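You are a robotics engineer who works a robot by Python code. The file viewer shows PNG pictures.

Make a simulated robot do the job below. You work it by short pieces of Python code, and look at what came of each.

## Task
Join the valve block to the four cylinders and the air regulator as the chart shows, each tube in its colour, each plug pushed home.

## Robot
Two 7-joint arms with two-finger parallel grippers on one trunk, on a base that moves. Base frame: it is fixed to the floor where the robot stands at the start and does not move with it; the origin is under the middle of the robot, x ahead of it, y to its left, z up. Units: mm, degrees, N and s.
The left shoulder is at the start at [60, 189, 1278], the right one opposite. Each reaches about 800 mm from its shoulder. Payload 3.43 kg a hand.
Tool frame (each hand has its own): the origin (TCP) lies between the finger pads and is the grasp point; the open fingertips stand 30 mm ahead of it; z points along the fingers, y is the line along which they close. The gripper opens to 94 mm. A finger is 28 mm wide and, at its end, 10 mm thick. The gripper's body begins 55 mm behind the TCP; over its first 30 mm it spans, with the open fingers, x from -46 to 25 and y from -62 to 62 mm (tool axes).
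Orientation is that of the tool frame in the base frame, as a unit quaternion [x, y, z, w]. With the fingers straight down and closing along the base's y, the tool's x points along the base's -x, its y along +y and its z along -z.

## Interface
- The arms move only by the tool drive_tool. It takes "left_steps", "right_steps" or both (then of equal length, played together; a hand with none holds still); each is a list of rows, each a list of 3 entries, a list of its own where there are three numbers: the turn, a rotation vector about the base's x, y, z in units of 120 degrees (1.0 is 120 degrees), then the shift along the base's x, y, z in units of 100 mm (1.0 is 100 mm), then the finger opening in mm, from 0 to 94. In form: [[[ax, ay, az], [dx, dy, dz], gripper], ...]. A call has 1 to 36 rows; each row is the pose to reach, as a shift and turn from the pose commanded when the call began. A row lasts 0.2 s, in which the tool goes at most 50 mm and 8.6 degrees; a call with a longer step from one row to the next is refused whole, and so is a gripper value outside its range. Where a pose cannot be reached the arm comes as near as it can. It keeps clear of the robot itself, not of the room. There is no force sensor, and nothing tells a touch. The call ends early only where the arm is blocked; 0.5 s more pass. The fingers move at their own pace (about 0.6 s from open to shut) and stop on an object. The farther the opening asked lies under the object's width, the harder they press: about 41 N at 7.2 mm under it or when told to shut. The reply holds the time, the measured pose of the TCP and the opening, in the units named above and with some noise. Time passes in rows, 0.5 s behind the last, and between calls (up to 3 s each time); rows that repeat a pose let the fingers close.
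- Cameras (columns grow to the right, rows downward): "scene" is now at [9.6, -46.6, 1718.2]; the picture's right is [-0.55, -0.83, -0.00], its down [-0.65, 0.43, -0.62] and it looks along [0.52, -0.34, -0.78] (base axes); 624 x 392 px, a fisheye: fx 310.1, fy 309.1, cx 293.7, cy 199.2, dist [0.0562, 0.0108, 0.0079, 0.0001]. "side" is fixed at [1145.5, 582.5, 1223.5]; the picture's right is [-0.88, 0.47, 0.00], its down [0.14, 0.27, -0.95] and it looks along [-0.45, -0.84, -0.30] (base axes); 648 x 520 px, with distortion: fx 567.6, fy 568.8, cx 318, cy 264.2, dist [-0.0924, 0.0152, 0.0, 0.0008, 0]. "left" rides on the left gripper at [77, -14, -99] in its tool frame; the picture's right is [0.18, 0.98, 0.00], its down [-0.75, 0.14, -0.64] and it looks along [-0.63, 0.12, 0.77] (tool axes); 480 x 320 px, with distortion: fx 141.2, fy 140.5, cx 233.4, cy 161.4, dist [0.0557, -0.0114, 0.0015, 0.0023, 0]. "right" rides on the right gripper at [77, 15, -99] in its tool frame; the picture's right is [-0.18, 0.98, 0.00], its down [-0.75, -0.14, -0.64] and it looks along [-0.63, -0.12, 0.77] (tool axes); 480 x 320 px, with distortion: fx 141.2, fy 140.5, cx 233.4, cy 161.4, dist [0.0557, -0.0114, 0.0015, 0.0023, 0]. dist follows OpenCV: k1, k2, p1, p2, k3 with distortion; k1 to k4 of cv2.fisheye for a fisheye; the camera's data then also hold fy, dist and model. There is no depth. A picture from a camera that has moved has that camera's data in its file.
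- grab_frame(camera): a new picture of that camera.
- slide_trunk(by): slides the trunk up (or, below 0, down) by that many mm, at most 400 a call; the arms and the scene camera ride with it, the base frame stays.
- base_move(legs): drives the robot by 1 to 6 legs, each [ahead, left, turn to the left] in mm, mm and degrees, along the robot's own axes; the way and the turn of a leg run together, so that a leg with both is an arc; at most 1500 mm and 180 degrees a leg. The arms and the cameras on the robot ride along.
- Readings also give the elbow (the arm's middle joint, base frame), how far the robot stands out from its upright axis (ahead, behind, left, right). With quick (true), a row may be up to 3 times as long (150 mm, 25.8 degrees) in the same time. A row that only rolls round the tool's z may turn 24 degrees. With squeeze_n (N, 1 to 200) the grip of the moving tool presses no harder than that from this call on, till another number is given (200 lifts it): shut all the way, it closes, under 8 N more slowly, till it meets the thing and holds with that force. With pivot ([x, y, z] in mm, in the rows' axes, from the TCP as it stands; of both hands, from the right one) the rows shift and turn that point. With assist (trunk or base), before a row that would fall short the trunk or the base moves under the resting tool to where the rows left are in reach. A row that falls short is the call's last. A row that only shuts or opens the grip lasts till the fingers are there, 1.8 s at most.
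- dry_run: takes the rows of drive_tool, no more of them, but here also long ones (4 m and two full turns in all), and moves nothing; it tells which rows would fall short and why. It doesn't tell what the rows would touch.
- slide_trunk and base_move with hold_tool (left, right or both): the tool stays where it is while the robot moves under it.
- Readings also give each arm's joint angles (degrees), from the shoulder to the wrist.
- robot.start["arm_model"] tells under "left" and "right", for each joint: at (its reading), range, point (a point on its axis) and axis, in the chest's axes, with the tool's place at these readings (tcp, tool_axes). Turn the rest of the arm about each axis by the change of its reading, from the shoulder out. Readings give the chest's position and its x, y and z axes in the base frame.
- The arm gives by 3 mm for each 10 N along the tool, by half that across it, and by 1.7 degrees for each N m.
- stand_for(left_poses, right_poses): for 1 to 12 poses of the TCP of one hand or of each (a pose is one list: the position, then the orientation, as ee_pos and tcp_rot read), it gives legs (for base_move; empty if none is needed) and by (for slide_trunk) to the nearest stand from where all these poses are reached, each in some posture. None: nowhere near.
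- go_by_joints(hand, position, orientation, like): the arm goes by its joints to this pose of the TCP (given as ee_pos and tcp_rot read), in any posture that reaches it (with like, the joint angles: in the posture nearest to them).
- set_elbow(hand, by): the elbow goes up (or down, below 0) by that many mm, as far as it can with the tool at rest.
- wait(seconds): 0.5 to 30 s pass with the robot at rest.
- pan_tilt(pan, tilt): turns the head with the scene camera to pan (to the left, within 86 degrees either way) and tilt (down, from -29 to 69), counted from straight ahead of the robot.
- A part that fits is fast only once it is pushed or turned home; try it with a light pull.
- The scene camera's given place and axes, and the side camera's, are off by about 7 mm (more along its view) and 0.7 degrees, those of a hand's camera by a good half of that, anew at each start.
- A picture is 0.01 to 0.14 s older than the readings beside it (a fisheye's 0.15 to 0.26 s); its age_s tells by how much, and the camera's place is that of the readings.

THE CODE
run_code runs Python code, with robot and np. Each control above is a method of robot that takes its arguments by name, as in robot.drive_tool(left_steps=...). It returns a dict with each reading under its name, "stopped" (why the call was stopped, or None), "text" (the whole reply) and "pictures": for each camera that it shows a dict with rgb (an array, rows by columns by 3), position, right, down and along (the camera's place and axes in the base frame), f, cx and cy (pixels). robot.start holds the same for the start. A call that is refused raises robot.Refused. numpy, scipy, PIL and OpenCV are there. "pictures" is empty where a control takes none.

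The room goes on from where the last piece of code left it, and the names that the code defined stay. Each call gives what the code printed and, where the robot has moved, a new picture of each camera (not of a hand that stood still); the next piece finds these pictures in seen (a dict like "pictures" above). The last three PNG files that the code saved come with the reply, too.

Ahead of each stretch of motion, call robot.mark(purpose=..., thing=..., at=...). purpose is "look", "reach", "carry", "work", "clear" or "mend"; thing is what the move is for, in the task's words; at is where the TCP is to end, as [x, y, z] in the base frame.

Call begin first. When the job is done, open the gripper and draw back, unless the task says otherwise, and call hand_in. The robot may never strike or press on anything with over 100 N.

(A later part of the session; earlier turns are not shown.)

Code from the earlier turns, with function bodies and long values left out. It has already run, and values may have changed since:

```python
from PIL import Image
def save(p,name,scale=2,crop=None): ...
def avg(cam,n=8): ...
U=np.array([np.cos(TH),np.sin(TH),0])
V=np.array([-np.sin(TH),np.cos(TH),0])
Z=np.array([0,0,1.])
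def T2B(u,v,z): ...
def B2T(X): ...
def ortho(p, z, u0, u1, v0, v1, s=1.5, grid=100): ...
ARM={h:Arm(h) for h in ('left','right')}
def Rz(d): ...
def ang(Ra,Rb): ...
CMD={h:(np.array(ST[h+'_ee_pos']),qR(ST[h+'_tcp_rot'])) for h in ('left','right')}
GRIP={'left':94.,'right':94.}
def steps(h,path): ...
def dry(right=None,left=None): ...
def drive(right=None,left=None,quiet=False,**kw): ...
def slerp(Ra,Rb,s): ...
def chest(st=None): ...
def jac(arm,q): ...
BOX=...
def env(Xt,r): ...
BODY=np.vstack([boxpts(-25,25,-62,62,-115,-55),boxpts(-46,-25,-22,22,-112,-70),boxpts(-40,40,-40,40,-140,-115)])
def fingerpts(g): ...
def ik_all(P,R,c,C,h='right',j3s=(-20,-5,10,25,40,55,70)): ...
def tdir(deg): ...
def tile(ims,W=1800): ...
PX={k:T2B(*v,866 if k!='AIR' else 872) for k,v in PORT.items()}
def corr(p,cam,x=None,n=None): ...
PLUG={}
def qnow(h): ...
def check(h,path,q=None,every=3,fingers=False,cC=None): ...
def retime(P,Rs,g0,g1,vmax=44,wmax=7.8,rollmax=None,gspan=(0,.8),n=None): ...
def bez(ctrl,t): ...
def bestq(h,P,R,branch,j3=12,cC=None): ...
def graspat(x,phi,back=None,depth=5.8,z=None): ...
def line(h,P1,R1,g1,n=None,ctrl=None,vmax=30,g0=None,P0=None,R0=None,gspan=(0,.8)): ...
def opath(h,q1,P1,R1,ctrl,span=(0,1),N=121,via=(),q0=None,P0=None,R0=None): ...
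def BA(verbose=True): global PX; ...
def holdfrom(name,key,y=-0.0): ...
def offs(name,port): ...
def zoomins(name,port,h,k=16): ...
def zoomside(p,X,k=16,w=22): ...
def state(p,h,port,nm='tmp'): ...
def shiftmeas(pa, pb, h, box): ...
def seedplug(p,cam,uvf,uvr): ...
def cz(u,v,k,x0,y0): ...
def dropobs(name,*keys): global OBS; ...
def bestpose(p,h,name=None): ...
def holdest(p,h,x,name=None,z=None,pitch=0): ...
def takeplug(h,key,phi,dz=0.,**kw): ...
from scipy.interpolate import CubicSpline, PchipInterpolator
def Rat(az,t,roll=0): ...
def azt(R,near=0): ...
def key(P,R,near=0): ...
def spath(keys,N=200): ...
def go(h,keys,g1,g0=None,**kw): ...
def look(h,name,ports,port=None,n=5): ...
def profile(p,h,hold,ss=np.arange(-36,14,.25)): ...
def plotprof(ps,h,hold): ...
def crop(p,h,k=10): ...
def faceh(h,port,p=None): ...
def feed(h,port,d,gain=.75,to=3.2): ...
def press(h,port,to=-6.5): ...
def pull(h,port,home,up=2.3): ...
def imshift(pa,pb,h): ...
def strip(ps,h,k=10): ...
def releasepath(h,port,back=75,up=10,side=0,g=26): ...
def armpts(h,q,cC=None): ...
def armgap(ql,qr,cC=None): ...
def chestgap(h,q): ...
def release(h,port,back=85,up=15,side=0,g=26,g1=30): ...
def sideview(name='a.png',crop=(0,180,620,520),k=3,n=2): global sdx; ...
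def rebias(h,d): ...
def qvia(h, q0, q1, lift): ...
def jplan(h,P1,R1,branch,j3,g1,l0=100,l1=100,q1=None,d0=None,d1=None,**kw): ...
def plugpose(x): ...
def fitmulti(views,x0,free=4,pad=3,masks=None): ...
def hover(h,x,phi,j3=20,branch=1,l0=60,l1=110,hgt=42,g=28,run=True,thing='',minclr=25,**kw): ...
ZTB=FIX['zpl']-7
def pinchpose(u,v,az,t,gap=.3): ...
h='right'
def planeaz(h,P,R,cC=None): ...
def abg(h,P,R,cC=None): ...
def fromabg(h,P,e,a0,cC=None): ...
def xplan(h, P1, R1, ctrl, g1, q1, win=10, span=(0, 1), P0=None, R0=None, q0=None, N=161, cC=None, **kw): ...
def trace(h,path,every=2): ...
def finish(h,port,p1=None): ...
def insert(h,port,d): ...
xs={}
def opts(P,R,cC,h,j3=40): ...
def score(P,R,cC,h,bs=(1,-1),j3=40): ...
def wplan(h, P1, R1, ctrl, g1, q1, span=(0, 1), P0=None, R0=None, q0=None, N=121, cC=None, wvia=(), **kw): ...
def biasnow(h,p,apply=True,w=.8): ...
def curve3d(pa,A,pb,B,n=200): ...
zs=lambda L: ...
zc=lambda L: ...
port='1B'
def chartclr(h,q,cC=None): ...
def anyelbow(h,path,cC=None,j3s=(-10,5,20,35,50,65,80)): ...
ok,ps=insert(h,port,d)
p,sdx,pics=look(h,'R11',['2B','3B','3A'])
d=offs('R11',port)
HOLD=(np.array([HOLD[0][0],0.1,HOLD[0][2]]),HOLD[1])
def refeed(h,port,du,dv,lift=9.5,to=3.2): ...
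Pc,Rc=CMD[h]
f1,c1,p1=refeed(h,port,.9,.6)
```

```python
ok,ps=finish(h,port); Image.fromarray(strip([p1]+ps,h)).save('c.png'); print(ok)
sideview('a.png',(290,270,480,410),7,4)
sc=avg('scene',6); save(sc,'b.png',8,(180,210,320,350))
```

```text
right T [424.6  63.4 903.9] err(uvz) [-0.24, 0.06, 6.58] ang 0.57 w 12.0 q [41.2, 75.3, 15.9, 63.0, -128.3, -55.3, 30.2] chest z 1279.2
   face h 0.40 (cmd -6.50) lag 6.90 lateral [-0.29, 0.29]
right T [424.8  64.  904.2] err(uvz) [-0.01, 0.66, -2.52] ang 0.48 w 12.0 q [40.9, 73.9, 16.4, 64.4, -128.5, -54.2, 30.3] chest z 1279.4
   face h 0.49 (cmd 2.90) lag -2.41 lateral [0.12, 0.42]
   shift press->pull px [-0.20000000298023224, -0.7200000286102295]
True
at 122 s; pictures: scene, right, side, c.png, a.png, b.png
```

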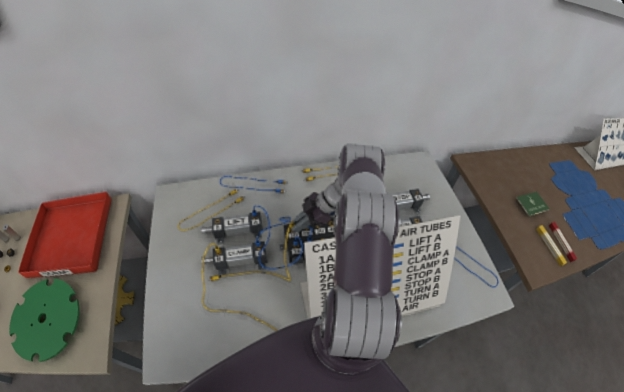

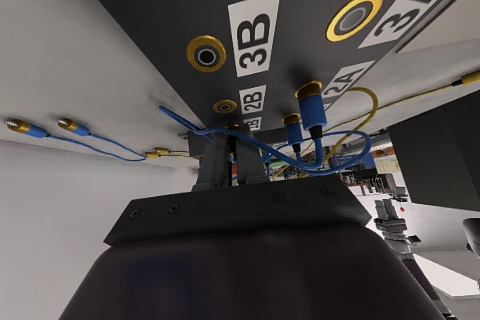

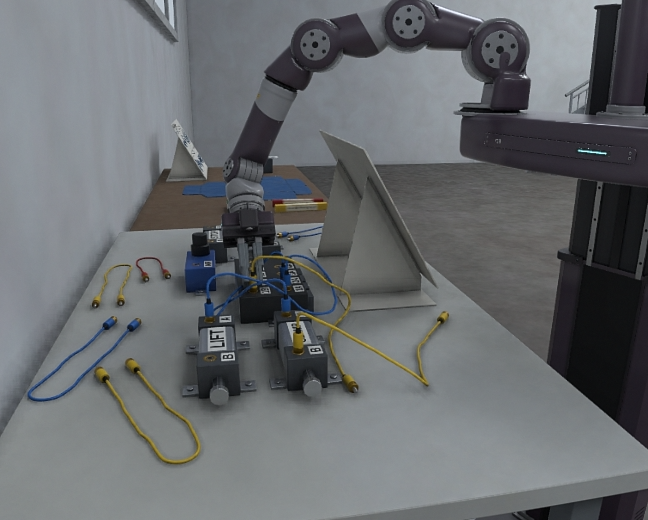

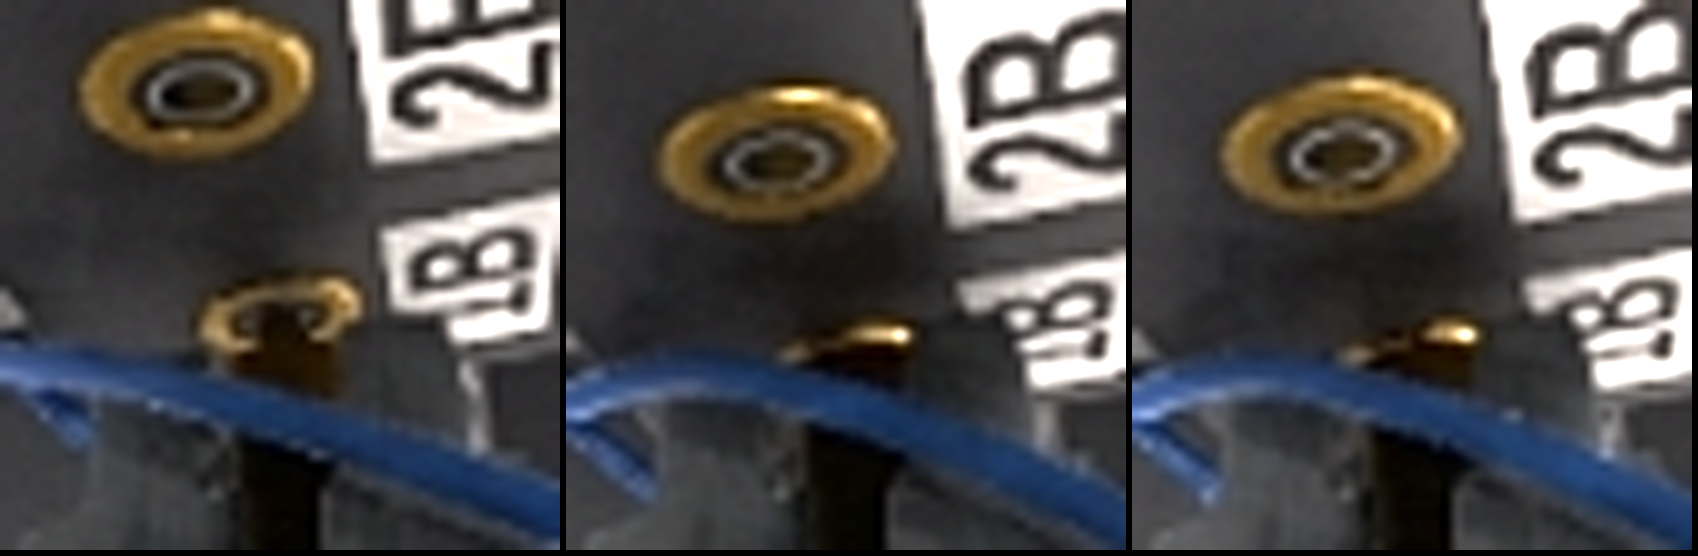

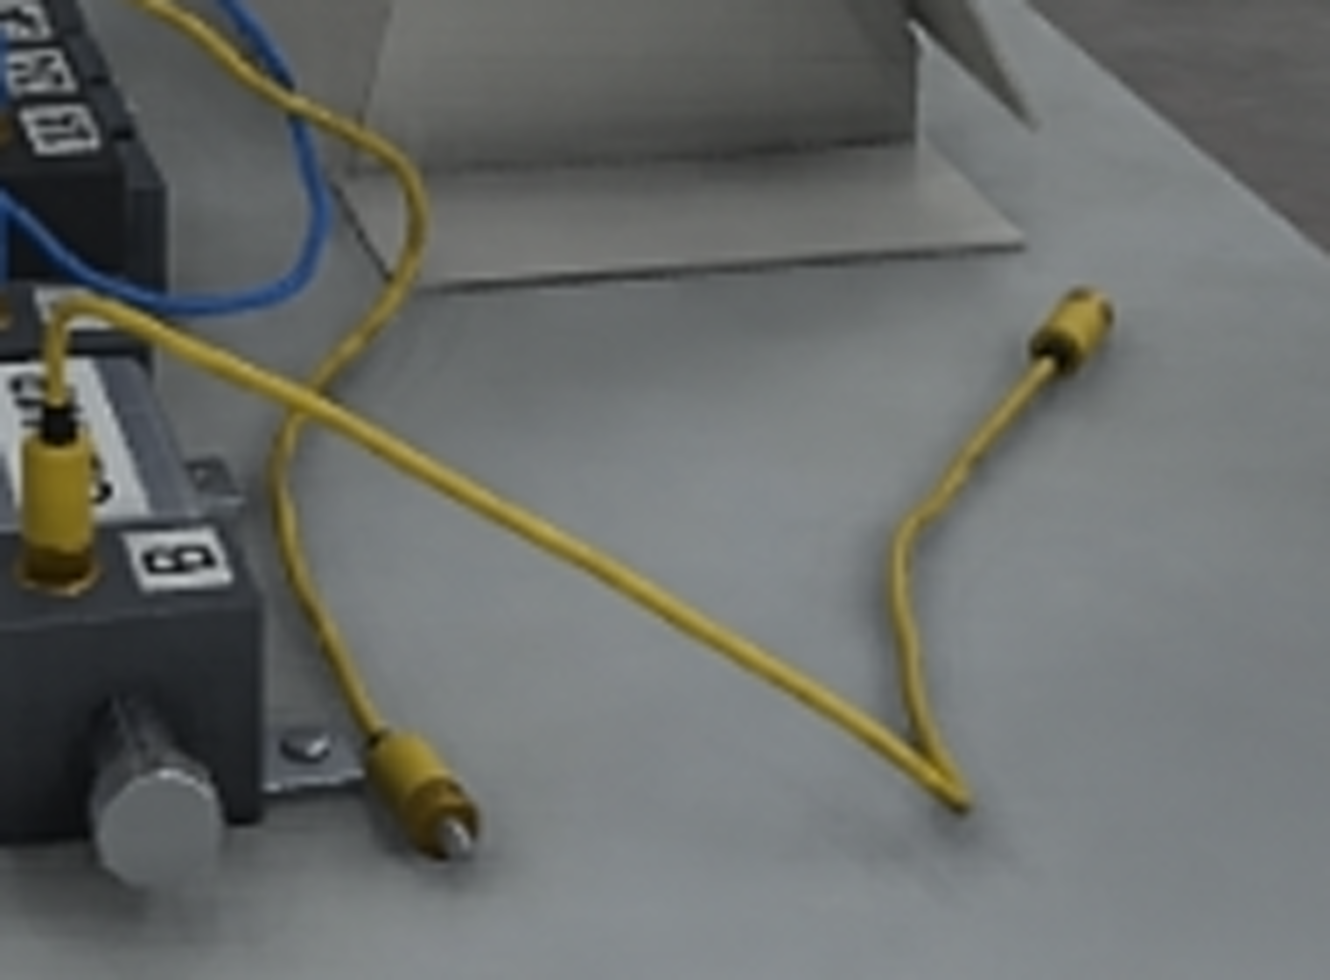

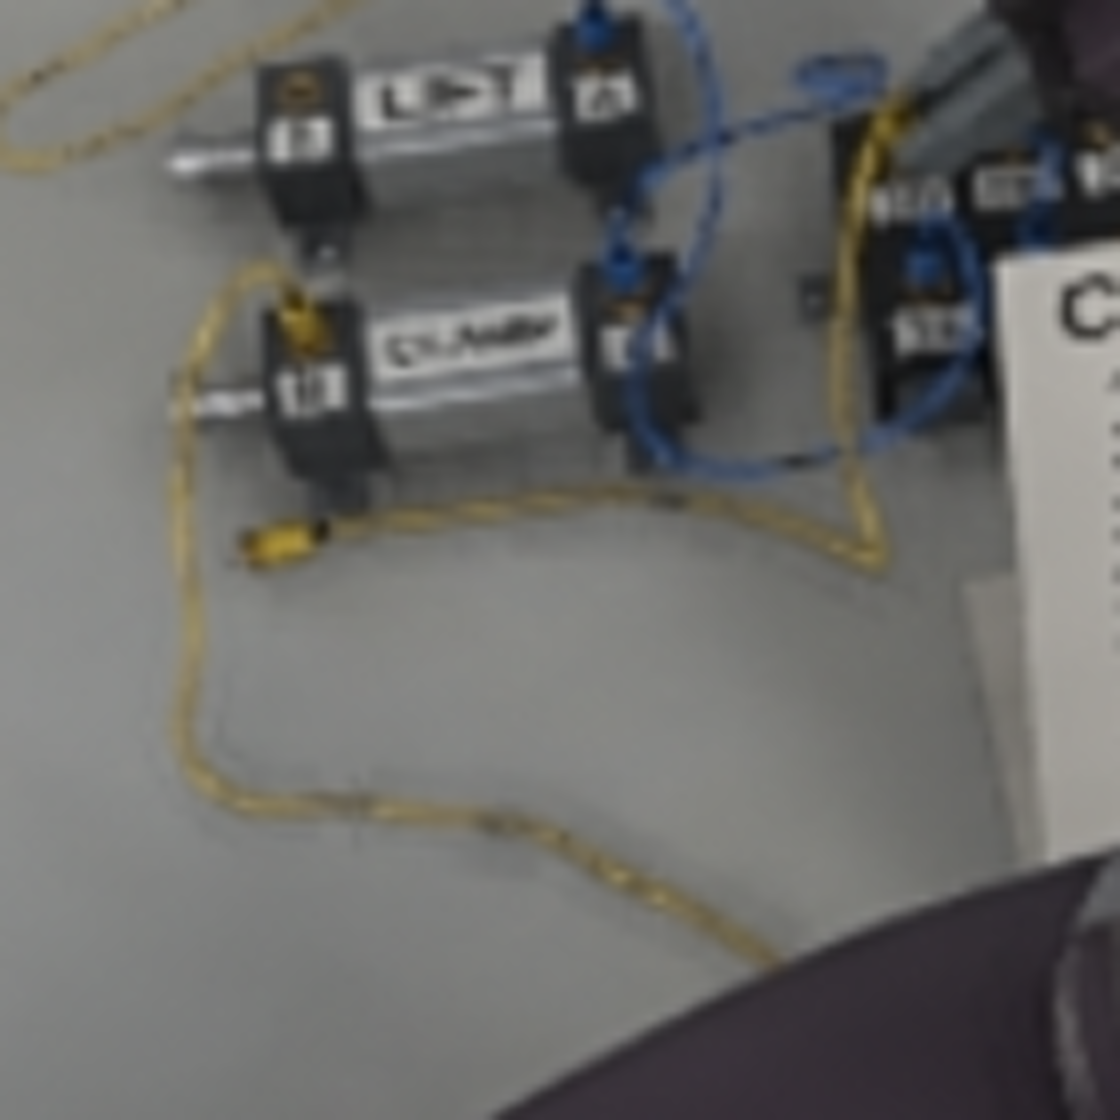

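```python
x0=seedplug(sdx,'side',cz(447,822,7,290,270),cz(392,752,7,290,270)); print(x0)
x,pics=fitmulti([('b','side',sdx),('c','scene',sc)],list(x0[:3])+[0,0],3); Image.fromarray(tile(pics)).save('c.png'); xs['Y3a']=x
print(BOX['Ccyl'],BOX['Cfeet'])
for da in (0,-10,-20,-30):
    for ph in (42,46):
        P,R=graspat(x+np.array([0,0,da,0,0]),ph); print(da,ph,'R',opts(P,R,chest(),'right'),' L',opts(P,R,chest(),'left'))
Image.fromarray(ortho(corr(sdx,'side'),ZTB+4,260,380,280,420,7,20)).save('b.png')
Image.fromarray(ortho(corr(sc,'scene'),ZTB+4,260,380,280,420,7,20)).save('a.png')
```

```text
[311.7 371.5  98.1]
fit [312.1, 375.0, 97.5, 0.0, 0.0] rms 0.98
(np.float64(346.4721507777279), np.float64(398.4721507777279), np.float64(185.91710720643482), np.float64(353.9171072064348), np.float64(819.4569179098893), np.float64(869.623022204379)) (np.float64(323.4721507777279), np.float64(421.4721507777279), np.float64(191.91710720643482), np.float64(347.9171072064348), np.float64(819.4569179098893), np.float64(825.4569179098893))
0 42 R [4, 70, 40, 59, 92, 47, 14] clr -3 Ccyl cg 155 | [4, 70, 40, 59, -88, -47, -166] clr -3 Ccyl cg 155  L --
0 46 R [2, 68, 40, 61, 92, 42, 16] clr 1 Ccyl cg 157 | [2, 68, 40, 61, -88, -42, -164] clr 1 Ccyl cg 157  L --
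-10 42 R [2, 68, 40, 68, 110, 47, 5] clr 0 Ccyl cg 156 | [2, 63, 52, 57, -73, -45, -171] clr 0 Ccyl cg 147  L [-49, 118, -12, 22, 136, -80, 133] clr -0 Ccyl cg 2
-10 46 R [0, 66, 40, 69, 111, 42, 6] clr 5 Ccyl cg 159 | [0, 63, 48, 62, -72, -41, -171] clr 5 Ccyl cg 153  L [-48, 102, 12, 17, 138, -74, 133] clr 5 Ccyl cg 13
-20 42 R [-1, 67, 40, 75, 128, 49, -2] clr 0 Ccyl cg 155 | [-1, 56, 68, 49, -59, -44, -172] clr 0 Ccyl cg 133  L [-50, 93, 32, 10, 130, -70, 133] clr -0 Ccyl cg 5
-20 46 R [-2, 65, 40, 76, 129, 45, -1] clr 5 Ccyl cg 157 | [-2, 55, 64, 54, -58, -40, -172] clr 5 Ccyl cg 140  L [-49, 89, 40, 3, 133, -69, 129] clr 5 Ccyl cg 8
-30 42 R [-5, 67, 40, 80, 144, 54, -6] clr 12 Ccyl cg 150 | [-5, 75, 24, 92, -34, -57, 172] clr 12 Ccyl cg 155  L [-51, 89, 12, 54, -65, 55, -31] clr 12 Ccyl cg 41 | [-51, 81, 40, 25, 120, -59, 140] clr 12 Ccyl cg 25
-30 46 R [-6, 65, 40, 80, 145, 49, -5] clr 12 Ccyl cg 153 | [-6, 77, 16, 97, -33, -53, 172] clr 12 Ccyl cg 159  L [-49, 78, 40, 30, -59, 54, -41] clr 12 Ccyl cg 39 | [-49, 78, 40, 30, 121, -54, 139] clr 12 Ccyl cg 39
at 122 s; pictures: c.png, b.png, a.png
```

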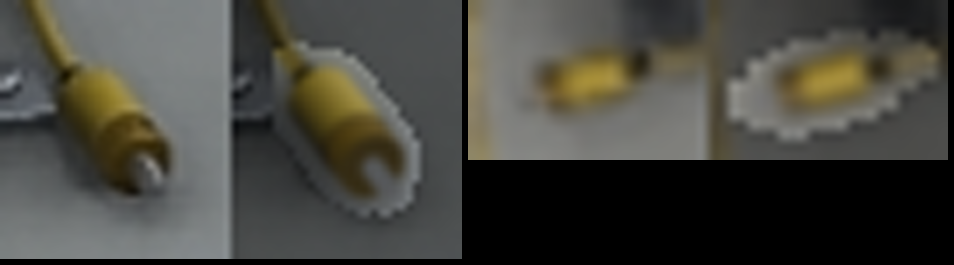

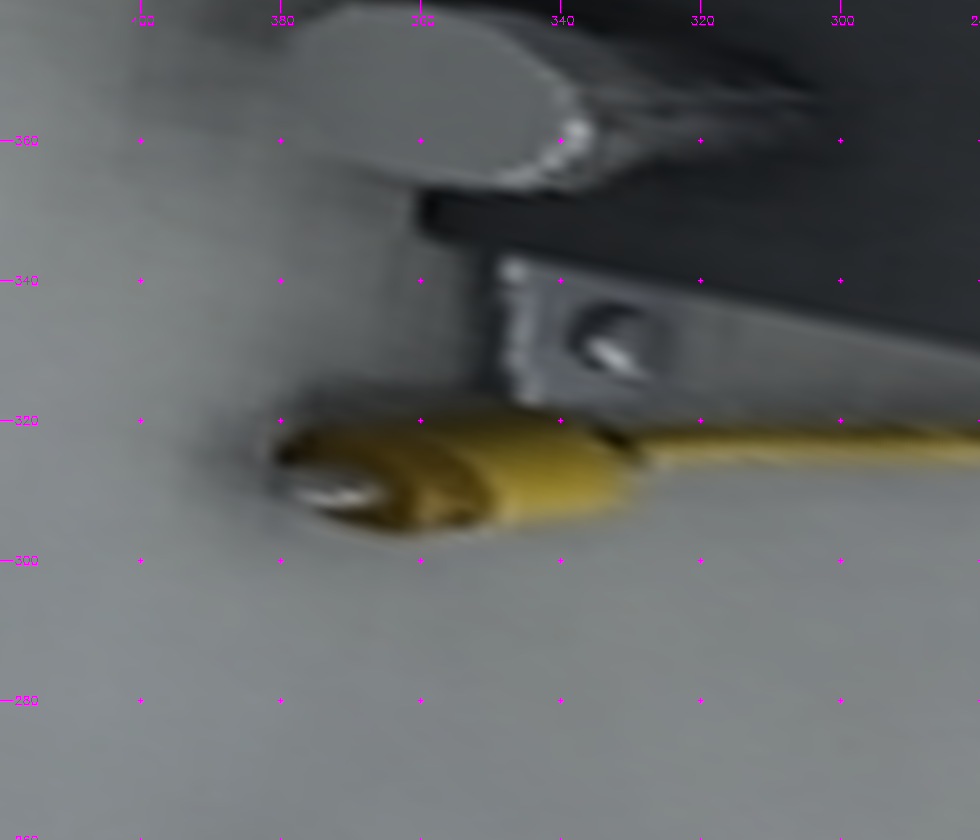

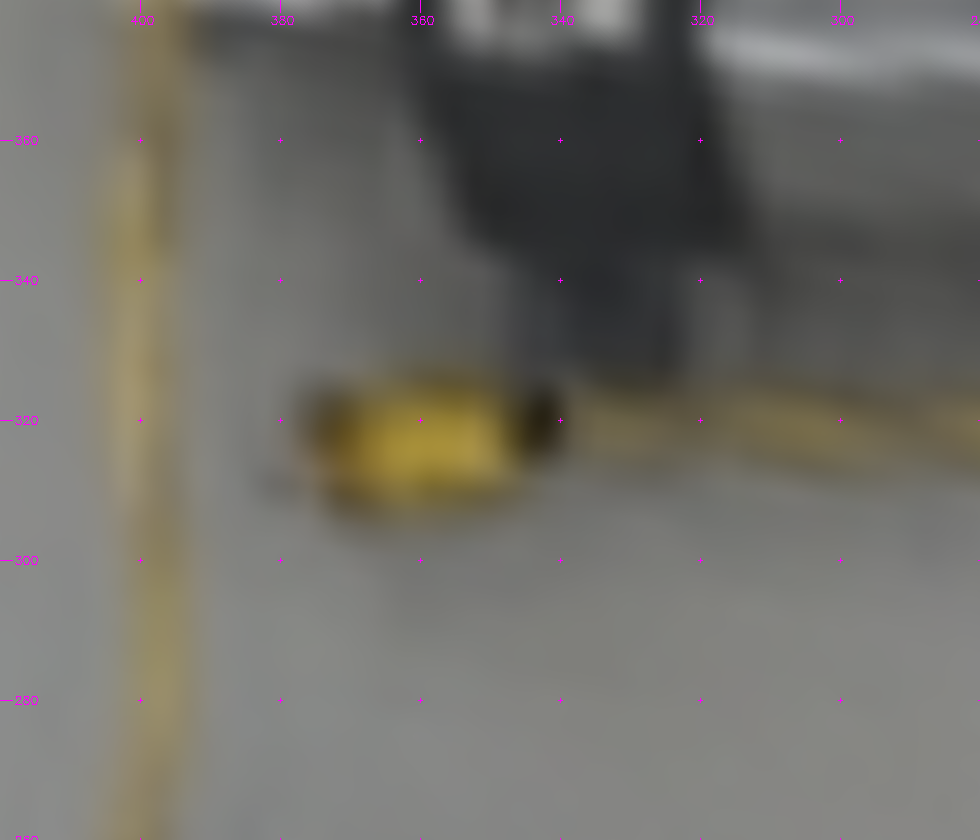

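```python
release(h,port,back=85,up=30)
phi=46; xg=x+np.array([0,0,-9,0,0]); 
def graspoff(x,phi,da):
    back=max(17.,27.4*np.sin(np.radians(phi))+2.6); c=np.array(x[:2])-14*np.array([np.cos(np.radians(x[2])),np.sin(np.radians(x[2]))]); a=x[2]+da
    return np.r_[c+14*np.array([np.cos(np.radians(a)),np.sin(np.radians(a))]),a,0,0]
xg=graspoff(x,phi,-9); Pg,Rg=graspat(xg,phi); Ph=Pg+42*Z-6*tdir(xg[2]); q1=bestq(h,Ph,Rg,1,40); print(q1.round(0),B2T(Ph))
path=wplan(h,Ph,Rg,[(420,40,1060),(340,230,1080),(305,315,1020)],24,q1,span=(0,.88))
full=path+line(h,Pg,Rg,24,n=3,P0=Ph,R0=Rg,g0=24)
Q=check(h,full,fingers=True,every=2); print(dry(**{h:full})['text'],min(chestgap(h,q) for q in Q)); anyelbow(h,full)
sideview('a.png',(170,200,480,410),4,2)
```

```text
right T [423.8   6.2 997.6] err(uvz) [-1.05, -0.14, 0.46] ang 0.16 w 30.2 q [47.6, 62.0, 14.2, 70.9, -136.0, -61.8, 34.1] chest z 1279.2
[  2.  58.  40.  76. 107.  42.   8.] [313.3 335.8 893.8]
0 [ 424.    9. 1001.] [  48   61   15   72 -134  -61   35] e 0.000 clr 72 plug2A
2 [ 420.   24. 1017.] [  48   54   19   81 -121  -56   34] e 0.000 clr 85 plug2A
4 [ 413.   47. 1030.] [  46   45   25   91 -106  -49   33] e 0.000 clr 80 chart
6 [ 402.   74. 1039.] [ 40  35  30 101 -87 -39  32] e 0.000 clr 50 chart
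8 [ 389.  108. 1046.] [ 30  26  35 107 -65 -28  32] e 0.000 clr 26 chart
10 [ 375.  146. 1048.] [ 16  18  41 106 -41 -14  32] e 0.000 clr 18 chart
12 [ 362.  179. 1046.] [  7  16  45 101 -24  -2  37] e 0.000 clr 69 chart
14 [ 351.  205. 1041.] [  3  37  10 119 -20  -2  51] e 0.000 clr 81 chart
16 [ 343.  227. 1035.] [   2   50  -13  128 -122   -5  168] e 0.000 clr 91 chart
18 [ 336.  245. 1027.] [   2   50   -8  123 -113  -12  172] e 0.017 clr 93 plugCA
20 [ 330.  262. 1017.] [   3   53   -8  122 -101  -19  172] e 0.032 clr 96 plugCA
22 [ 325.  278. 1005.] [  4  57  -8 122 -90 -26 172] e 0.045 clr 85 plugCB
24 [319. 294. 989.] [  5  62  -8 122 -79 -34 172] e 0.057 clr 69 plugCB
26 [315. 312. 965.] [  5  68  -8 121 -67 -42 172] e 0.070 clr 56 plugCB
28 [313. 333. 908.] [  2  79  -8 114 -61 -47 172] e 0.081 clr 26 Ccyl
30 [313. 337. 883.] [  1  84  -8 109 -61 -47 172] e 0.079 clr 16 Ccyl
32 [313. 342. 852.] [  1  89  -8 104 -60 -47 172] e 0.084 clr 1 table
rows 33 min clr 1 table at 32 max e 0.084 max dq [ 7. 16. 28. 16. 80.  7. 88.] steps 33.4 7.5
right hand would fall short: row 28, 29, 30, 31, 32, 33 (row 28: joint 3, 7 at its end (1 is at the shoulder); short by 11.0 mm and 144.0 degrees; another posture of the arm reaches the last pose; with assist the robot looks for a place from which the rows are in reach) 169.8013475680598
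chart/wall clr by elbow {-10: 5, 5: 5, 20: 5, 35: 5, 50: 5, 65: 5, 80: 5}
at 124 s; pictures: scene, right, side, a.png
```

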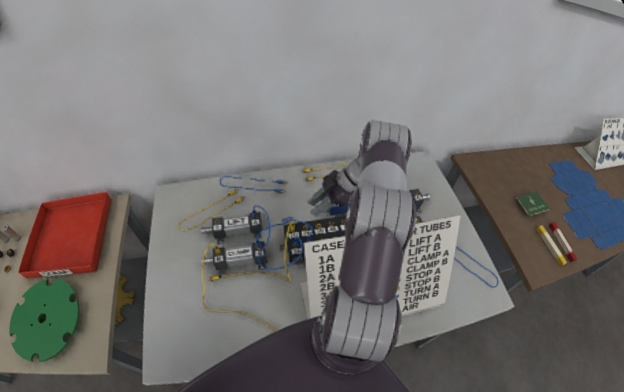

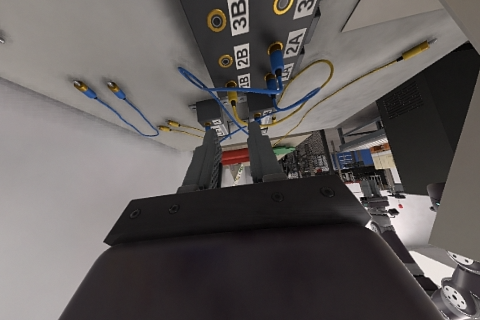

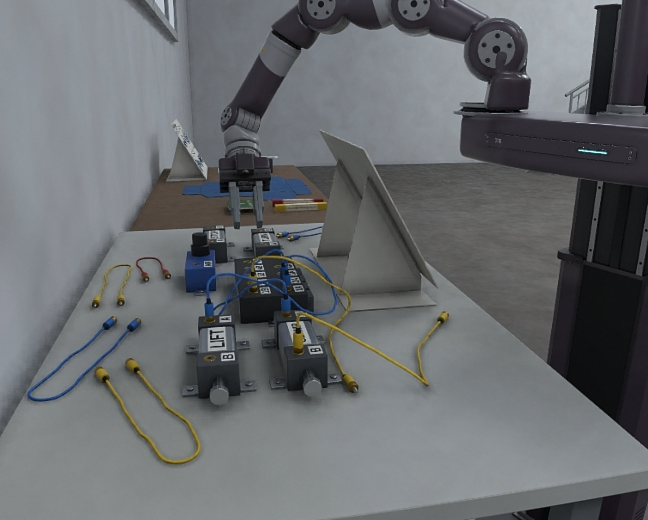

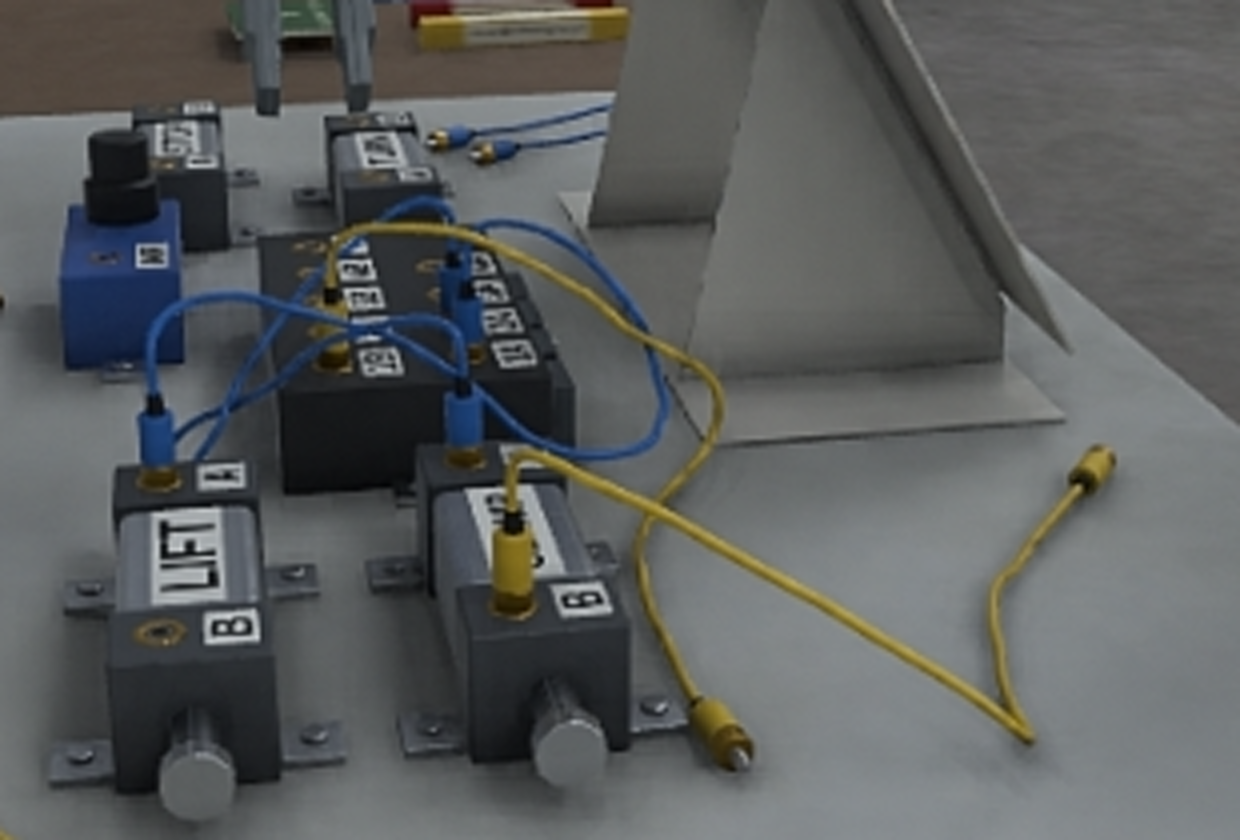

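```python
def wplan(h,P1,R1,ctrl,g1,q1,span=(0,1),P0=None,R0=None,q0=None,N=141,cC=None,wvia=None,cross=None,win=13,**kw):
    # TCP on a Bezier, wrist joints (and the elbow's) turning evenly; a change of branch goes straight through with joint 5 at `cross`
    if P0 is None: P0,R0=CMD[h]
    c,C=cC or chest(); q0=qnow(h) if q0 is None else q0; arm=ARM[h]; ix=[2,4,5,6]
    def fk(q): p,R,_,_=arm.fk(q); return c+C@p,C@R
    a,b=fk(q0),fk(q1); cp=[P0]+[T2B(*k) for k in ctrl]+[P1]; q=q0.copy(); P=[];Rs=[]; fr=[0,1,3]; W=[q0[ix]]
    if wvia: W+=[np.array(w,float) for w in wvia]
    elif cross is not None:
        s=np.sign(q0[5]); l0=np.hypot(abs(q0[4]-cross)*.8,abs(q0[5])-win); l1=np.hypot(abs(q1[4]-cross)*.8,abs(q1[5])-win); T=l0+2*win+l1
        for f_,j6 in ((l0/T,s*win),(1-l1/T,-s*win)): W.append(np.array([q0[2]+(q1[2]-q0[2])*f_,cross,j6,q0[6]+(q1[6]-q0[6])*f_]))
    W=np.array(W+[q1[ix]]); s=np.r_[0,np.cumsum(np.linalg.norm(np.diff(W[:,1:],axis=0),axis=1)+1e-3)]; F=PchipInterpolator(s/s[-1],W)
    for t in np.linspace(0,1,N):
        u=float(np.clip((t-span[0])/(span[1]-span[0]),0,1)); u=.5*u+.5*u*u*(3-2*u) if span!=(0,1) else u
        q[ix]=F(u); p=bez(cp,t); tgt=C.T@(p-(P0-a[0])*(1-t)-(P1-b[0])*t-c)
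        for _ in range(4):
            pp,R,J=jac(arm,q); Jv=J[:3][:,fr]; q[fr]+=np.clip(np.degrees(np.linalg.solve(Jv.T@Jv+4*np.eye(3),Jv.T@(tgt-pp))),-10,10)
        P.append(p); Rs.append(slerp(R0@a[1].T,R1@b[1].T,t)@fk(q)[1])
    if ang(Rs[-1],R1)>1: print('END ERR',ang(Rs[-1],R1))
    Rs[-1]=R1
    return retime(P,Rs,kw.pop('g0',GRIP[h]),g1,**kw)
path=wplan(h,Ph,Rg,[(445,110,1030),(410,290,1040),(320,320,1040)],24,q1,span=(.08,.92),cross=0)
full=path+line(h,Pg,Rg,24,n=3,P0=Ph,R0=Rg,g0=24)
Q=check(h,full,fingers=True,every=2); print(dry(**{h:full})['text'],min(chestgap(h,q) for q in Q)); anyelbow(h,full)
```

```text
0 [ 427.   20. 1001.] [  46   62   14   70 -136  -62   35] e 0.000 clr 71 plug2A
2 [ 430.   55. 1010.] [  44   60   16   73 -128  -62   34] e 0.000 clr 74 plug1B
4 [ 430.   73. 1013.] [  44   58   19   78 -114  -62   34] e 0.000 clr 79 plug1B
6 [ 429.   91. 1017.] [  43   55   23   84 -100  -61   34] e 0.000 clr 82 plug1B
8 [ 427.  111. 1020.] [ 40  50  27  91 -84 -58  34] e 0.000 clr 68 chart
10 [ 423.  135. 1023.] [ 34  43  32  99 -64 -53  33] e 0.000 clr 44 chart
12 [ 417.  166. 1026.] [ 22  36  35 105 -38 -45  31] e 0.000 clr 35 chart
14 [ 403.  209. 1027.] [  6  31  34 106  -9 -29  25] e 0.000 clr 69 chart
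16 [ 386.  248. 1024.] [ -1  33  28 101  -1  -6  21] e 0.000 clr 85 plugCA
18 [ 373.  270. 1019.] [ -4  52  -3 109   2  13  16] e 0.000 clr 88 plugCA
20 [ 358.  291. 1009.] [ -4  56  -4 103  18  24  10] e 0.000 clr 77 plugCB
22 [ 350.  300. 1001.] [ -2  58  -4 101  34  29   7] e 0.000 clr 69 plugCB
24 [343. 307. 993.] [  0  60  -2 100  48  33   4] e 0.000 clr 63 plugCB
26 [338. 313. 985.] [  3  61  -1 100  62  36   2] e 0.000 clr 57 plugCB
28 [332. 318. 976.] [  4  62   2 101  75  39   1] e 0.000 clr 49 plugCB
30 [327. 323. 964.] [  5  64   4 102  89  41   0] e 0.000 clr 40 plugCB
32 [322. 327. 948.] [  4  65   7 104 104  43   0] e 0.000 clr 33 plugCB
34 [314. 334. 908.] [  2  71   9 100 113  44   0] e 0.000 clr 12 Ccyl
36 [313. 337. 883.] [  2  75   9  96 113  44   0] e 0.000 clr 4 Ccyl
38 [313. 342. 852.] [  1  81   8  90 114  44   0] e 0.000 clr 0 table
rows 39 min clr 0 table at 38 max e 0.000 max dq [ 8. 16. 29. 12. 15. 12.  5.] steps 29.7 7.5
Traceback (most recent call last):
  File "code106", line 23, in <module>
    Q=check(h,full,fingers=True,every=2); print(dry(**{h:full})['text'],min(chestgap(h,q) for q in Q)); anyelbow(h,full)
                                                ~~~^^^^^^^^^^^^
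  File "code8", line 26, in dry
    return robot.dry_run(**kw)
           ~~~~~~~~~~~~~^^^^^^
Refused: the rows must be a list of 1 to 36 entries
at 124 s; pictures: none, as the robot has not moved
```

```python
print(BODY.min(0),BODY.max(0))
def parts_clr(P,R,g):
    out=[]
    for nm,X in (('body',BODY),('fing',fingerpts(g))):
        o=env(B2T(P+X@R.T),np.zeros(len(X))); o.pop('table'); k=min(o,key=o.get); out.append('%s %.1f %s'%(nm,o[k],k))
    return out
for da in (0,-5,-9,-14,-20):
    xg=graspoff(x,phi,da); Pg,Rg=graspat(xg,phi)
    print(da,parts_clr(Pg,Rg,24),parts_clr(Pg+25*Z,Rg,24),[q.round(0).astype(int).tolist() for q in ik_all(Pg,Rg,*chest(),h,j3s=(25,40,55,70)) if q[5]<0])
```

```text
[ -46.  -62. -140.] [ 40.  62. -55.]
0 ['body 0.6 Ccyl', 'fing -5.5 Ccyl'] ['body 19.1 plugCB', 'fing -2.6 Ccyl'] [[2, 74, 25, 73, -85, -43, -169], [2, 68, 40, 61, -88, -43, -164], [2, 62, 55, 46, -94, -43, -156], [2, 59, 70, 28, -101, -43, -147]]
-5 ['body 4.4 Ccyl', 'fing -1.5 Ccyl'] ['body 23.1 plugCB', 'fing -0.6 Ccyl'] [[2, 67, 40, 65, -79, -42, -168], [2, 61, 55, 51, -85, -41, -161], [2, 57, 70, 34, -92, -41, -152]]
-9 ['body 4.4 Ccyl', 'fing 0.9 Ccyl'] ['body 25.8 plugCB', 'fing 1.4 Ccyl'] [[1, 66, 40, 68, -72, -42, -172], [1, 60, 55, 54, -77, -41, -165], [1, 56, 70, 38, -84, -40, -156]]
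-14 ['body 4.4 Ccyl', 'fing 1.9 Ccyl'] ['body 29.4 Ccyl', 'fing 4.1 Ccyl'] [[0, 60, 55, 58, -68, -41, -170], [0, 54, 70, 42, -75, -39, -161]]
-20 ['body 4.4 Ccyl', 'fing 0.1 Cfeet'] ['body 29.4 Ccyl', 'fing 7.7 Ccyl'] [[-2, 53, 70, 47, -63, -38, -167]]
at 124 s; pictures: none, as the robot has not moved
```

```python
def rollplan(h,P1,R1,ctrl,g1,sign,n,span=(0,.8),tail=3,P0=None,R0=None):
    # n rows along a Bezier: first a plain roll, then the small rest of the turn
    if P0 is None: P0,R0=CMD[h]
    M=R0.T@R1; g=np.degrees(np.arctan2(M[1,0]-M[0,1],M[0,0]+M[1,1])); g=g%360 if sign>0 else g%360-360
    Rm=R0@Rz(g); cp=[P0]+[T2B(*k) for k in ctrl]+[P1]; ts=np.linspace(0,1,200); B=np.array([bez(cp,t) for t in ts]); s=np.r_[0,np.cumsum(np.linalg.norm(np.diff(B,axis=0),axis=1))]
    def prof(n):
        tt=np.linspace(0,n,400); v=np.clip(np.minimum(tt+.25,n-tt+.25)/2.2,0,1); a=np.r_[0,np.cumsum(v[1:]+v[:-1])]; return np.interp(np.arange(1,n+1),tt,a/a[-1])
    a=prof(n); nr=n-tail; b=prof(nr); out=[]
    for k in range(n):
        p=np.array([np.interp(a[k]*s[-1],s,B[:,i]) for i in range(3)])
        R=R0@Rz(g*b[k]) if k<nr else slerp(Rm,R1,(k-nr+1)/tail)
        out.append((p,R,GRIP[h]+(g1-GRIP[h])*min(1,(k+1)/(.8*n))))
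    print('roll %.0f rest %.1f'%(g,ang(Rm,R1))); return out
xg=graspoff(x,phi,-8); Pg,Rg=graspat(xg,phi); Ph=Pg+45*Z-6*tdir(xg[2])-3*U
path=rollplan(h,Ph,Rg,[(425,120,1020),(420,330,1050),(310,335,1060)],24,-1,17,tail=4)
full=path+line(h,Pg,Rg,24,n=3,P0=Ph,R0=Rg,g0=24)
Q=check(h,full,fingers=True,every=2); print(dry(**{h:full})['text'],min(chestgap(h,q) for q in Q)); anyelbow(h,full)
```

```text
roll -180 rest 1.9
0 [425.  16. 999.] [  46   62   15   71 -135  -61   29] e 0.000 clr 68 plug2A
2 [ 424.   70. 1009.] [  40   56   19   75 -130  -57    1] e 0.000 clr 65 plug1B
4 [ 419.  129. 1019.] [  33   49   25   78 -124  -53  -30] e 0.000 clr 80 plug1B
6 [ 410.  189. 1027.] [  25   43   31   79 -118  -50  -61] e 0.000 clr 84 plugCA
8 [ 393.  246. 1032.] [  17   38   38   78 -112  -46  -92] e 0.000 clr 94 plugCA
10 [ 364.  299. 1025.] [   9   32   48   76 -104  -42 -125] e 0.000 clr 87 plugCB
12 [329. 329. 988.] [   3   31   58   71  -93  -39 -149] e 0.000 clr 56 plugCB
14 [313. 335. 931.] [   2   40   63   62  -85  -40 -158] e 0.000 clr 32 Ccyl
16 [311. 336. 897.] [   2   47   64   56  -82  -41 -161] e 0.000 clr 14 Ccyl
18 [313. 340. 863.] [   1   56   61   50  -82  -41 -161] e 0.000 clr 2 Ccyl
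19 [314. 342. 852.] [   1   59   60   48  -81  -40 -161] e 0.000 clr 0 table
rows 20 min clr 0 table at 19 max e 0.000 max dq [ 4.  6.  6.  5.  5.  2. 17.] steps 30.3 15.9
every row is in reach 141.94762132251114
chart/wall clr by elbow {-10: 78, 5: 78, 20: 78, 35: 78, 50: 71, 65: 60, 80: 44}
at 124 s; pictures: scene, side
```

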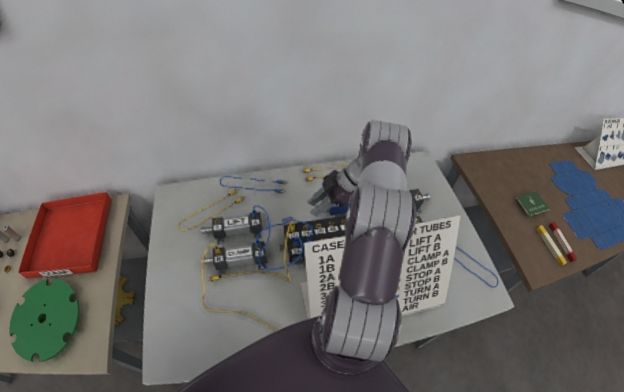

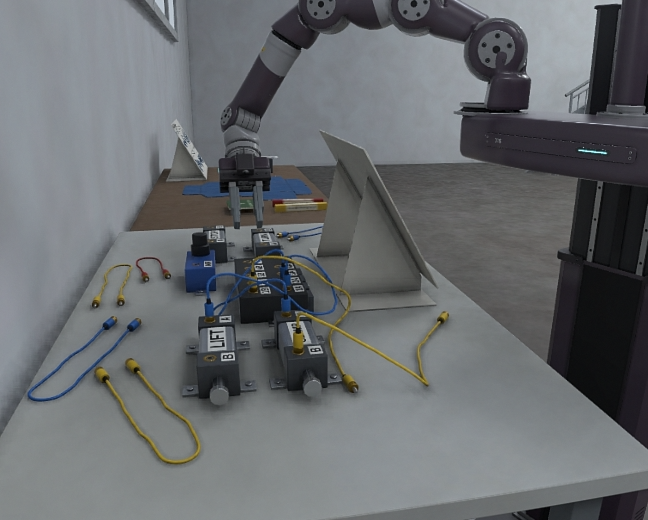

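```python
robot.mark(purpose='reach',thing="other plug of 1B's yellow tube (for LIFT B)",at=Pg.tolist()); drive(**{h:path})
p=avg(h,4); save(p,'b.png',5,(130,50,330,200)); sideview('a.png',(260,240,440,410),6,2)
x,pics=fitmulti([('a','right',p)],x,3); Image.fromarray(tile(pics)).save('c.png'); biasnow(h,p,False)
```

```text
Traceback (most recent call last):
  File "code109", line 1, in <module>
    robot.mark(purpose='reach',thing="other plug of 1B's yellow tube (for LIFT B)",at=Pg.tolist()); drive(**{h:path})
                                                                                                    ~~~~~^^^^^^^^^^^^
  File "code8", line 31, in drive
    r=robot.drive_tool(**kw); upd(r); LOG.append({k:v for k,v in r.items() if k!='pictures'})
Refused: row 2 steps farther than a row can; nothing moved
at 124 s; pictures: scene, side
```

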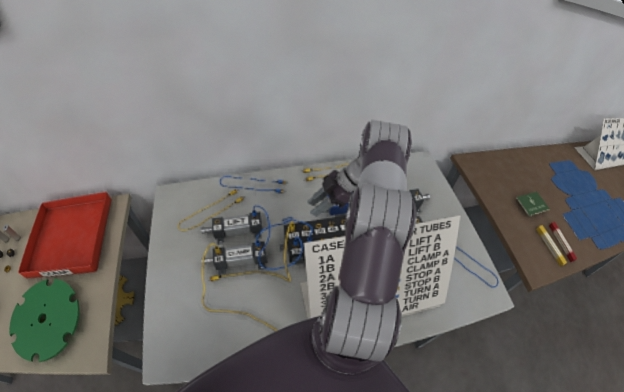

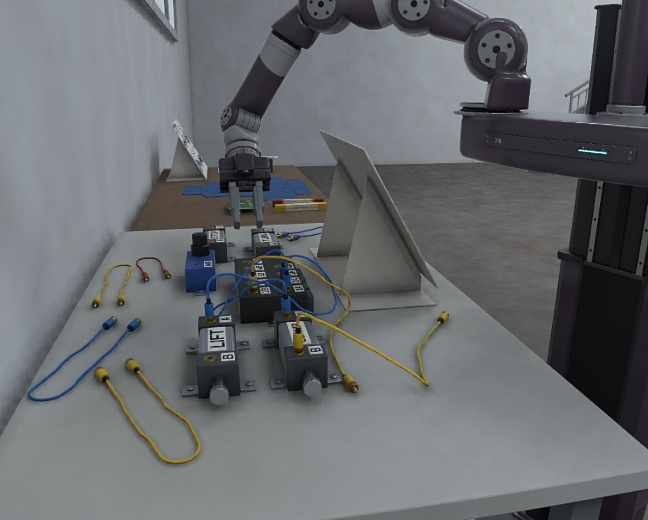

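```python
path=rollplan(h,Ph,Rg,[(425,120,1020),(420,330,1050),(310,335,1060)],24,-1,26,tail=2)
print(steps(h,path)); full=path+line(h,Pg,Rg,24,n=3,P0=Ph,R0=Rg,g0=24)
Q=check(h,full,fingers=True,every=3); t=dry(**{h:full})['text']; print(t); m=anyelbow(h,full)
if t.startswith('every') and m>25:
    drive(**{h:path})
    p=avg(h,4); save(p,'b.png',5,(130,50,330,200)); sideview('a.png',(260,240,440,410),6,2)
    x,pics=fitmulti([('a','right',p)],x,3); Image.fromarray(tile(pics)).save('c.png'); biasnow(h,p,False)
```

```text
roll -180 rest 1.9
(np.float64(19.049286149062777), np.float64(8.066463353063838))
0 [425.  13. 998.] [  47   62   14   71 -136  -62   32] e 0.000 clr 69 plug2A
3 [ 424.   65. 1008.] [  41   56   19   75 -131  -57    9] e 0.000 clr 66 plug1B
6 [ 420.  121. 1018.] [  34   51   23   78 -125  -54  -14] e 0.000 clr 76 plug1B
9 [ 412.  177. 1026.] [  27   45   28   80 -119  -50  -38] e 0.000 clr 87 plugCA
12 [ 398.  232. 1032.] [  19   40   33   81 -113  -47  -61] e 0.000 clr 90 plugCA
15 [ 374.  284. 1030.] [  12   35   41   80 -105  -43  -86] e 0.000 clr 95 plugCB
18 [ 341.  322. 1006.] [   5   32   51   76  -96  -40 -115] e 0.000 clr 66 plugCB
21 [317. 334. 956.] [   2   35   62   66  -88  -39 -145] e 0.000 clr 42 plugCB
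24 [311. 336. 903.] [   2   44   66   55  -84  -40 -158] e 0.000 clr 14 Ccyl
27 [313. 340. 863.] [   1   55   64   47  -83  -40 -160] e 0.000 clr 2 Ccyl
28 [314. 342. 852.] [   1   58   63   45  -83  -40 -160] e 0.000 clr 0 table
rows 29 min clr 0 table at 28 max e 0.000 max dq [ 3.  6.  4.  4.  3.  2. 10.] steps 22.8 8.1
every row is in reach
chart/wall clr by elbow {-10: 78, 5: 78, 20: 78, 35: 78, 50: 71, 65: 60, 80: 44}
right T [310.3 337.  896.7] err(uvz) [-0.42, 1.15, -0.06] ang 0.50 w 24.5 q [1.3, 44.9, 67.3, 53.7, -83.1, -40.0, -159.3] chest z 1279.5
fit [312.0, 374.9, 93.6, 0.0, 0.0] rms 1.12
bias cam [-1.26, 1.39, -0.04] meas [-0.42, 1.15, -0.06] ang 0.49 0.50
at 129 s; pictures: scene, right, side, b.png, a.png, c.png
```

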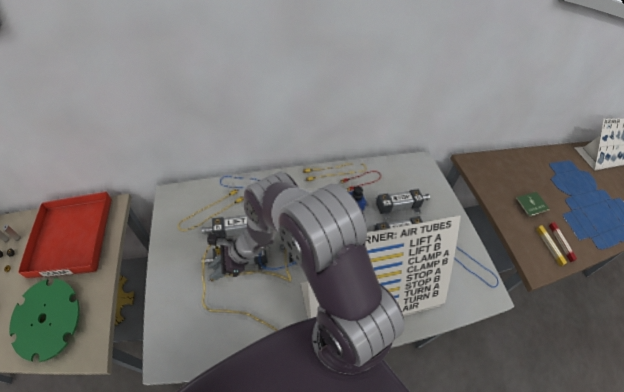

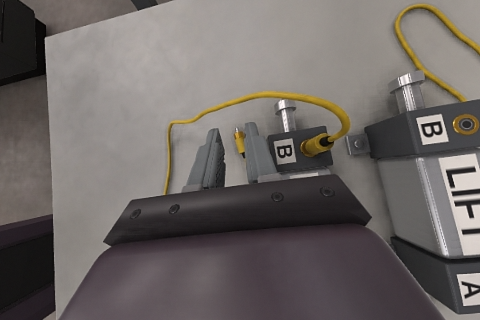

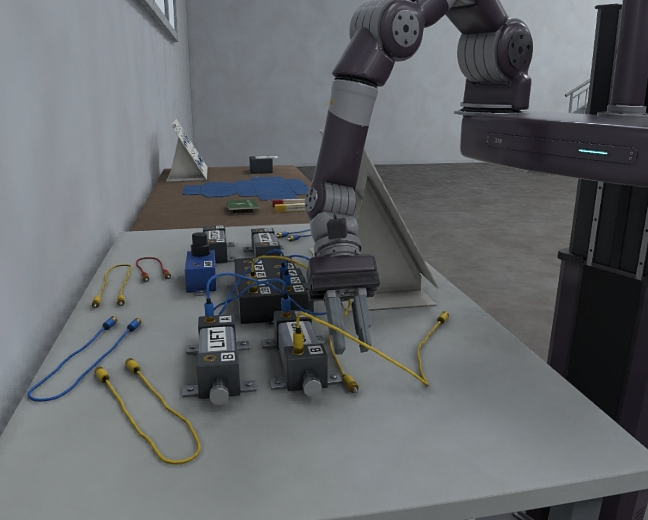

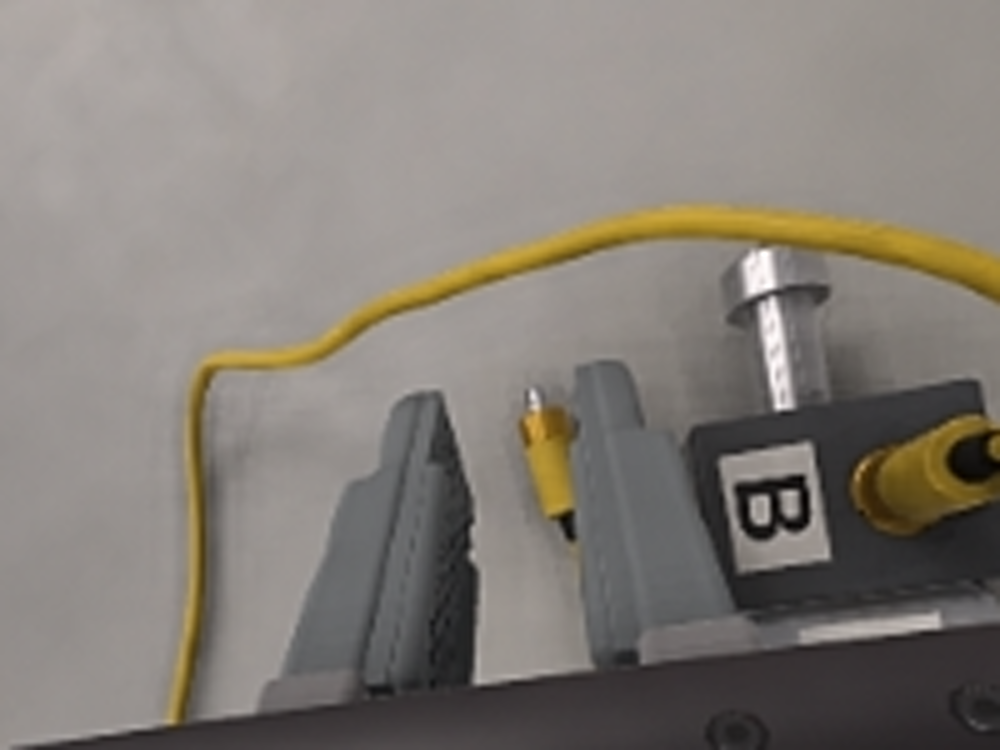

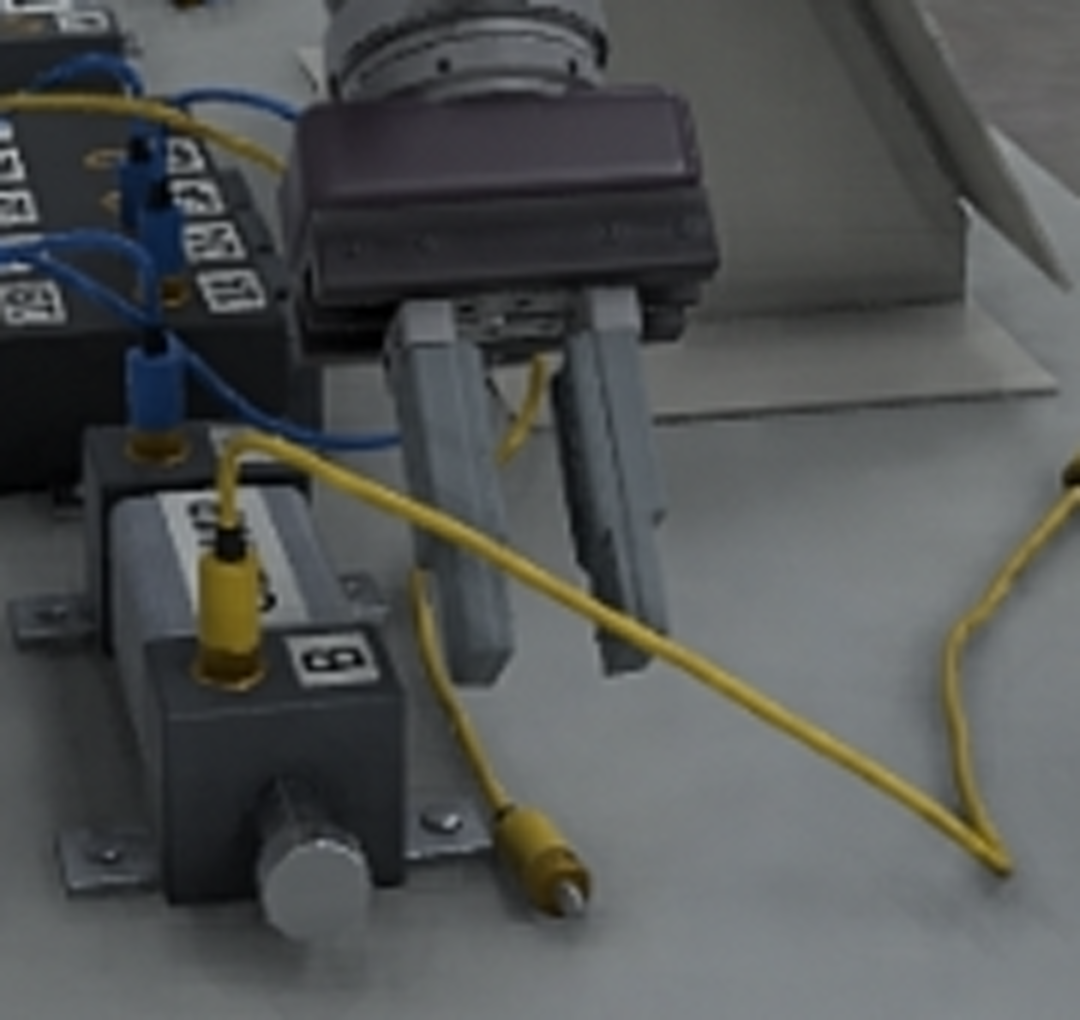

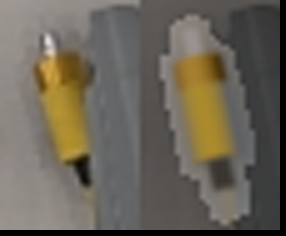

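```python
rebias(h,(-.6,.9,0))
x=np.array([312.1,375,97.2,0,0]); xg=graspoff(x,phi,-7.7)+np.array([-.8,0,0,0,0])
PLUG['tmp']=xg; p=takeplug(h,'tmp',phi); del PLUG['tmp']
HOLD,pic=holdest(p,h,xg); print(HOLD)
save(p,'b.png',6,(180,80,290,190)); Image.fromarray(pic).save('c.png'); sideview('a.png',(260,270,420,410),7,2)
```

```text
right T [312.7 342.1 850.8] err(uvz) [-0.23, 0.24, -0.96] ang 0.14 w 12.5 q [1.0, 57.3, 63.8, 45.0, -82.0, -40.5, -160.2] chest z 1279.5
from table: face [5.87, 0.3, 41.53] phi 45.9 yaw -0.0 depth 5.4 foot s -22.1 front corner s -2.4
in hand face [6.46, -0.1, 42.1] phi 45.9 yaw 0.0 depth 5.4 foot s -22.9 front corner s -3.2 x [0.82, -0.1] e 7.7
(array([ 6.5, -0.5, 42.1]), array([0.7, 0. , 0.7]))
at 131 s; pictures: scene, right, side, b.png, c.png, a.png
```

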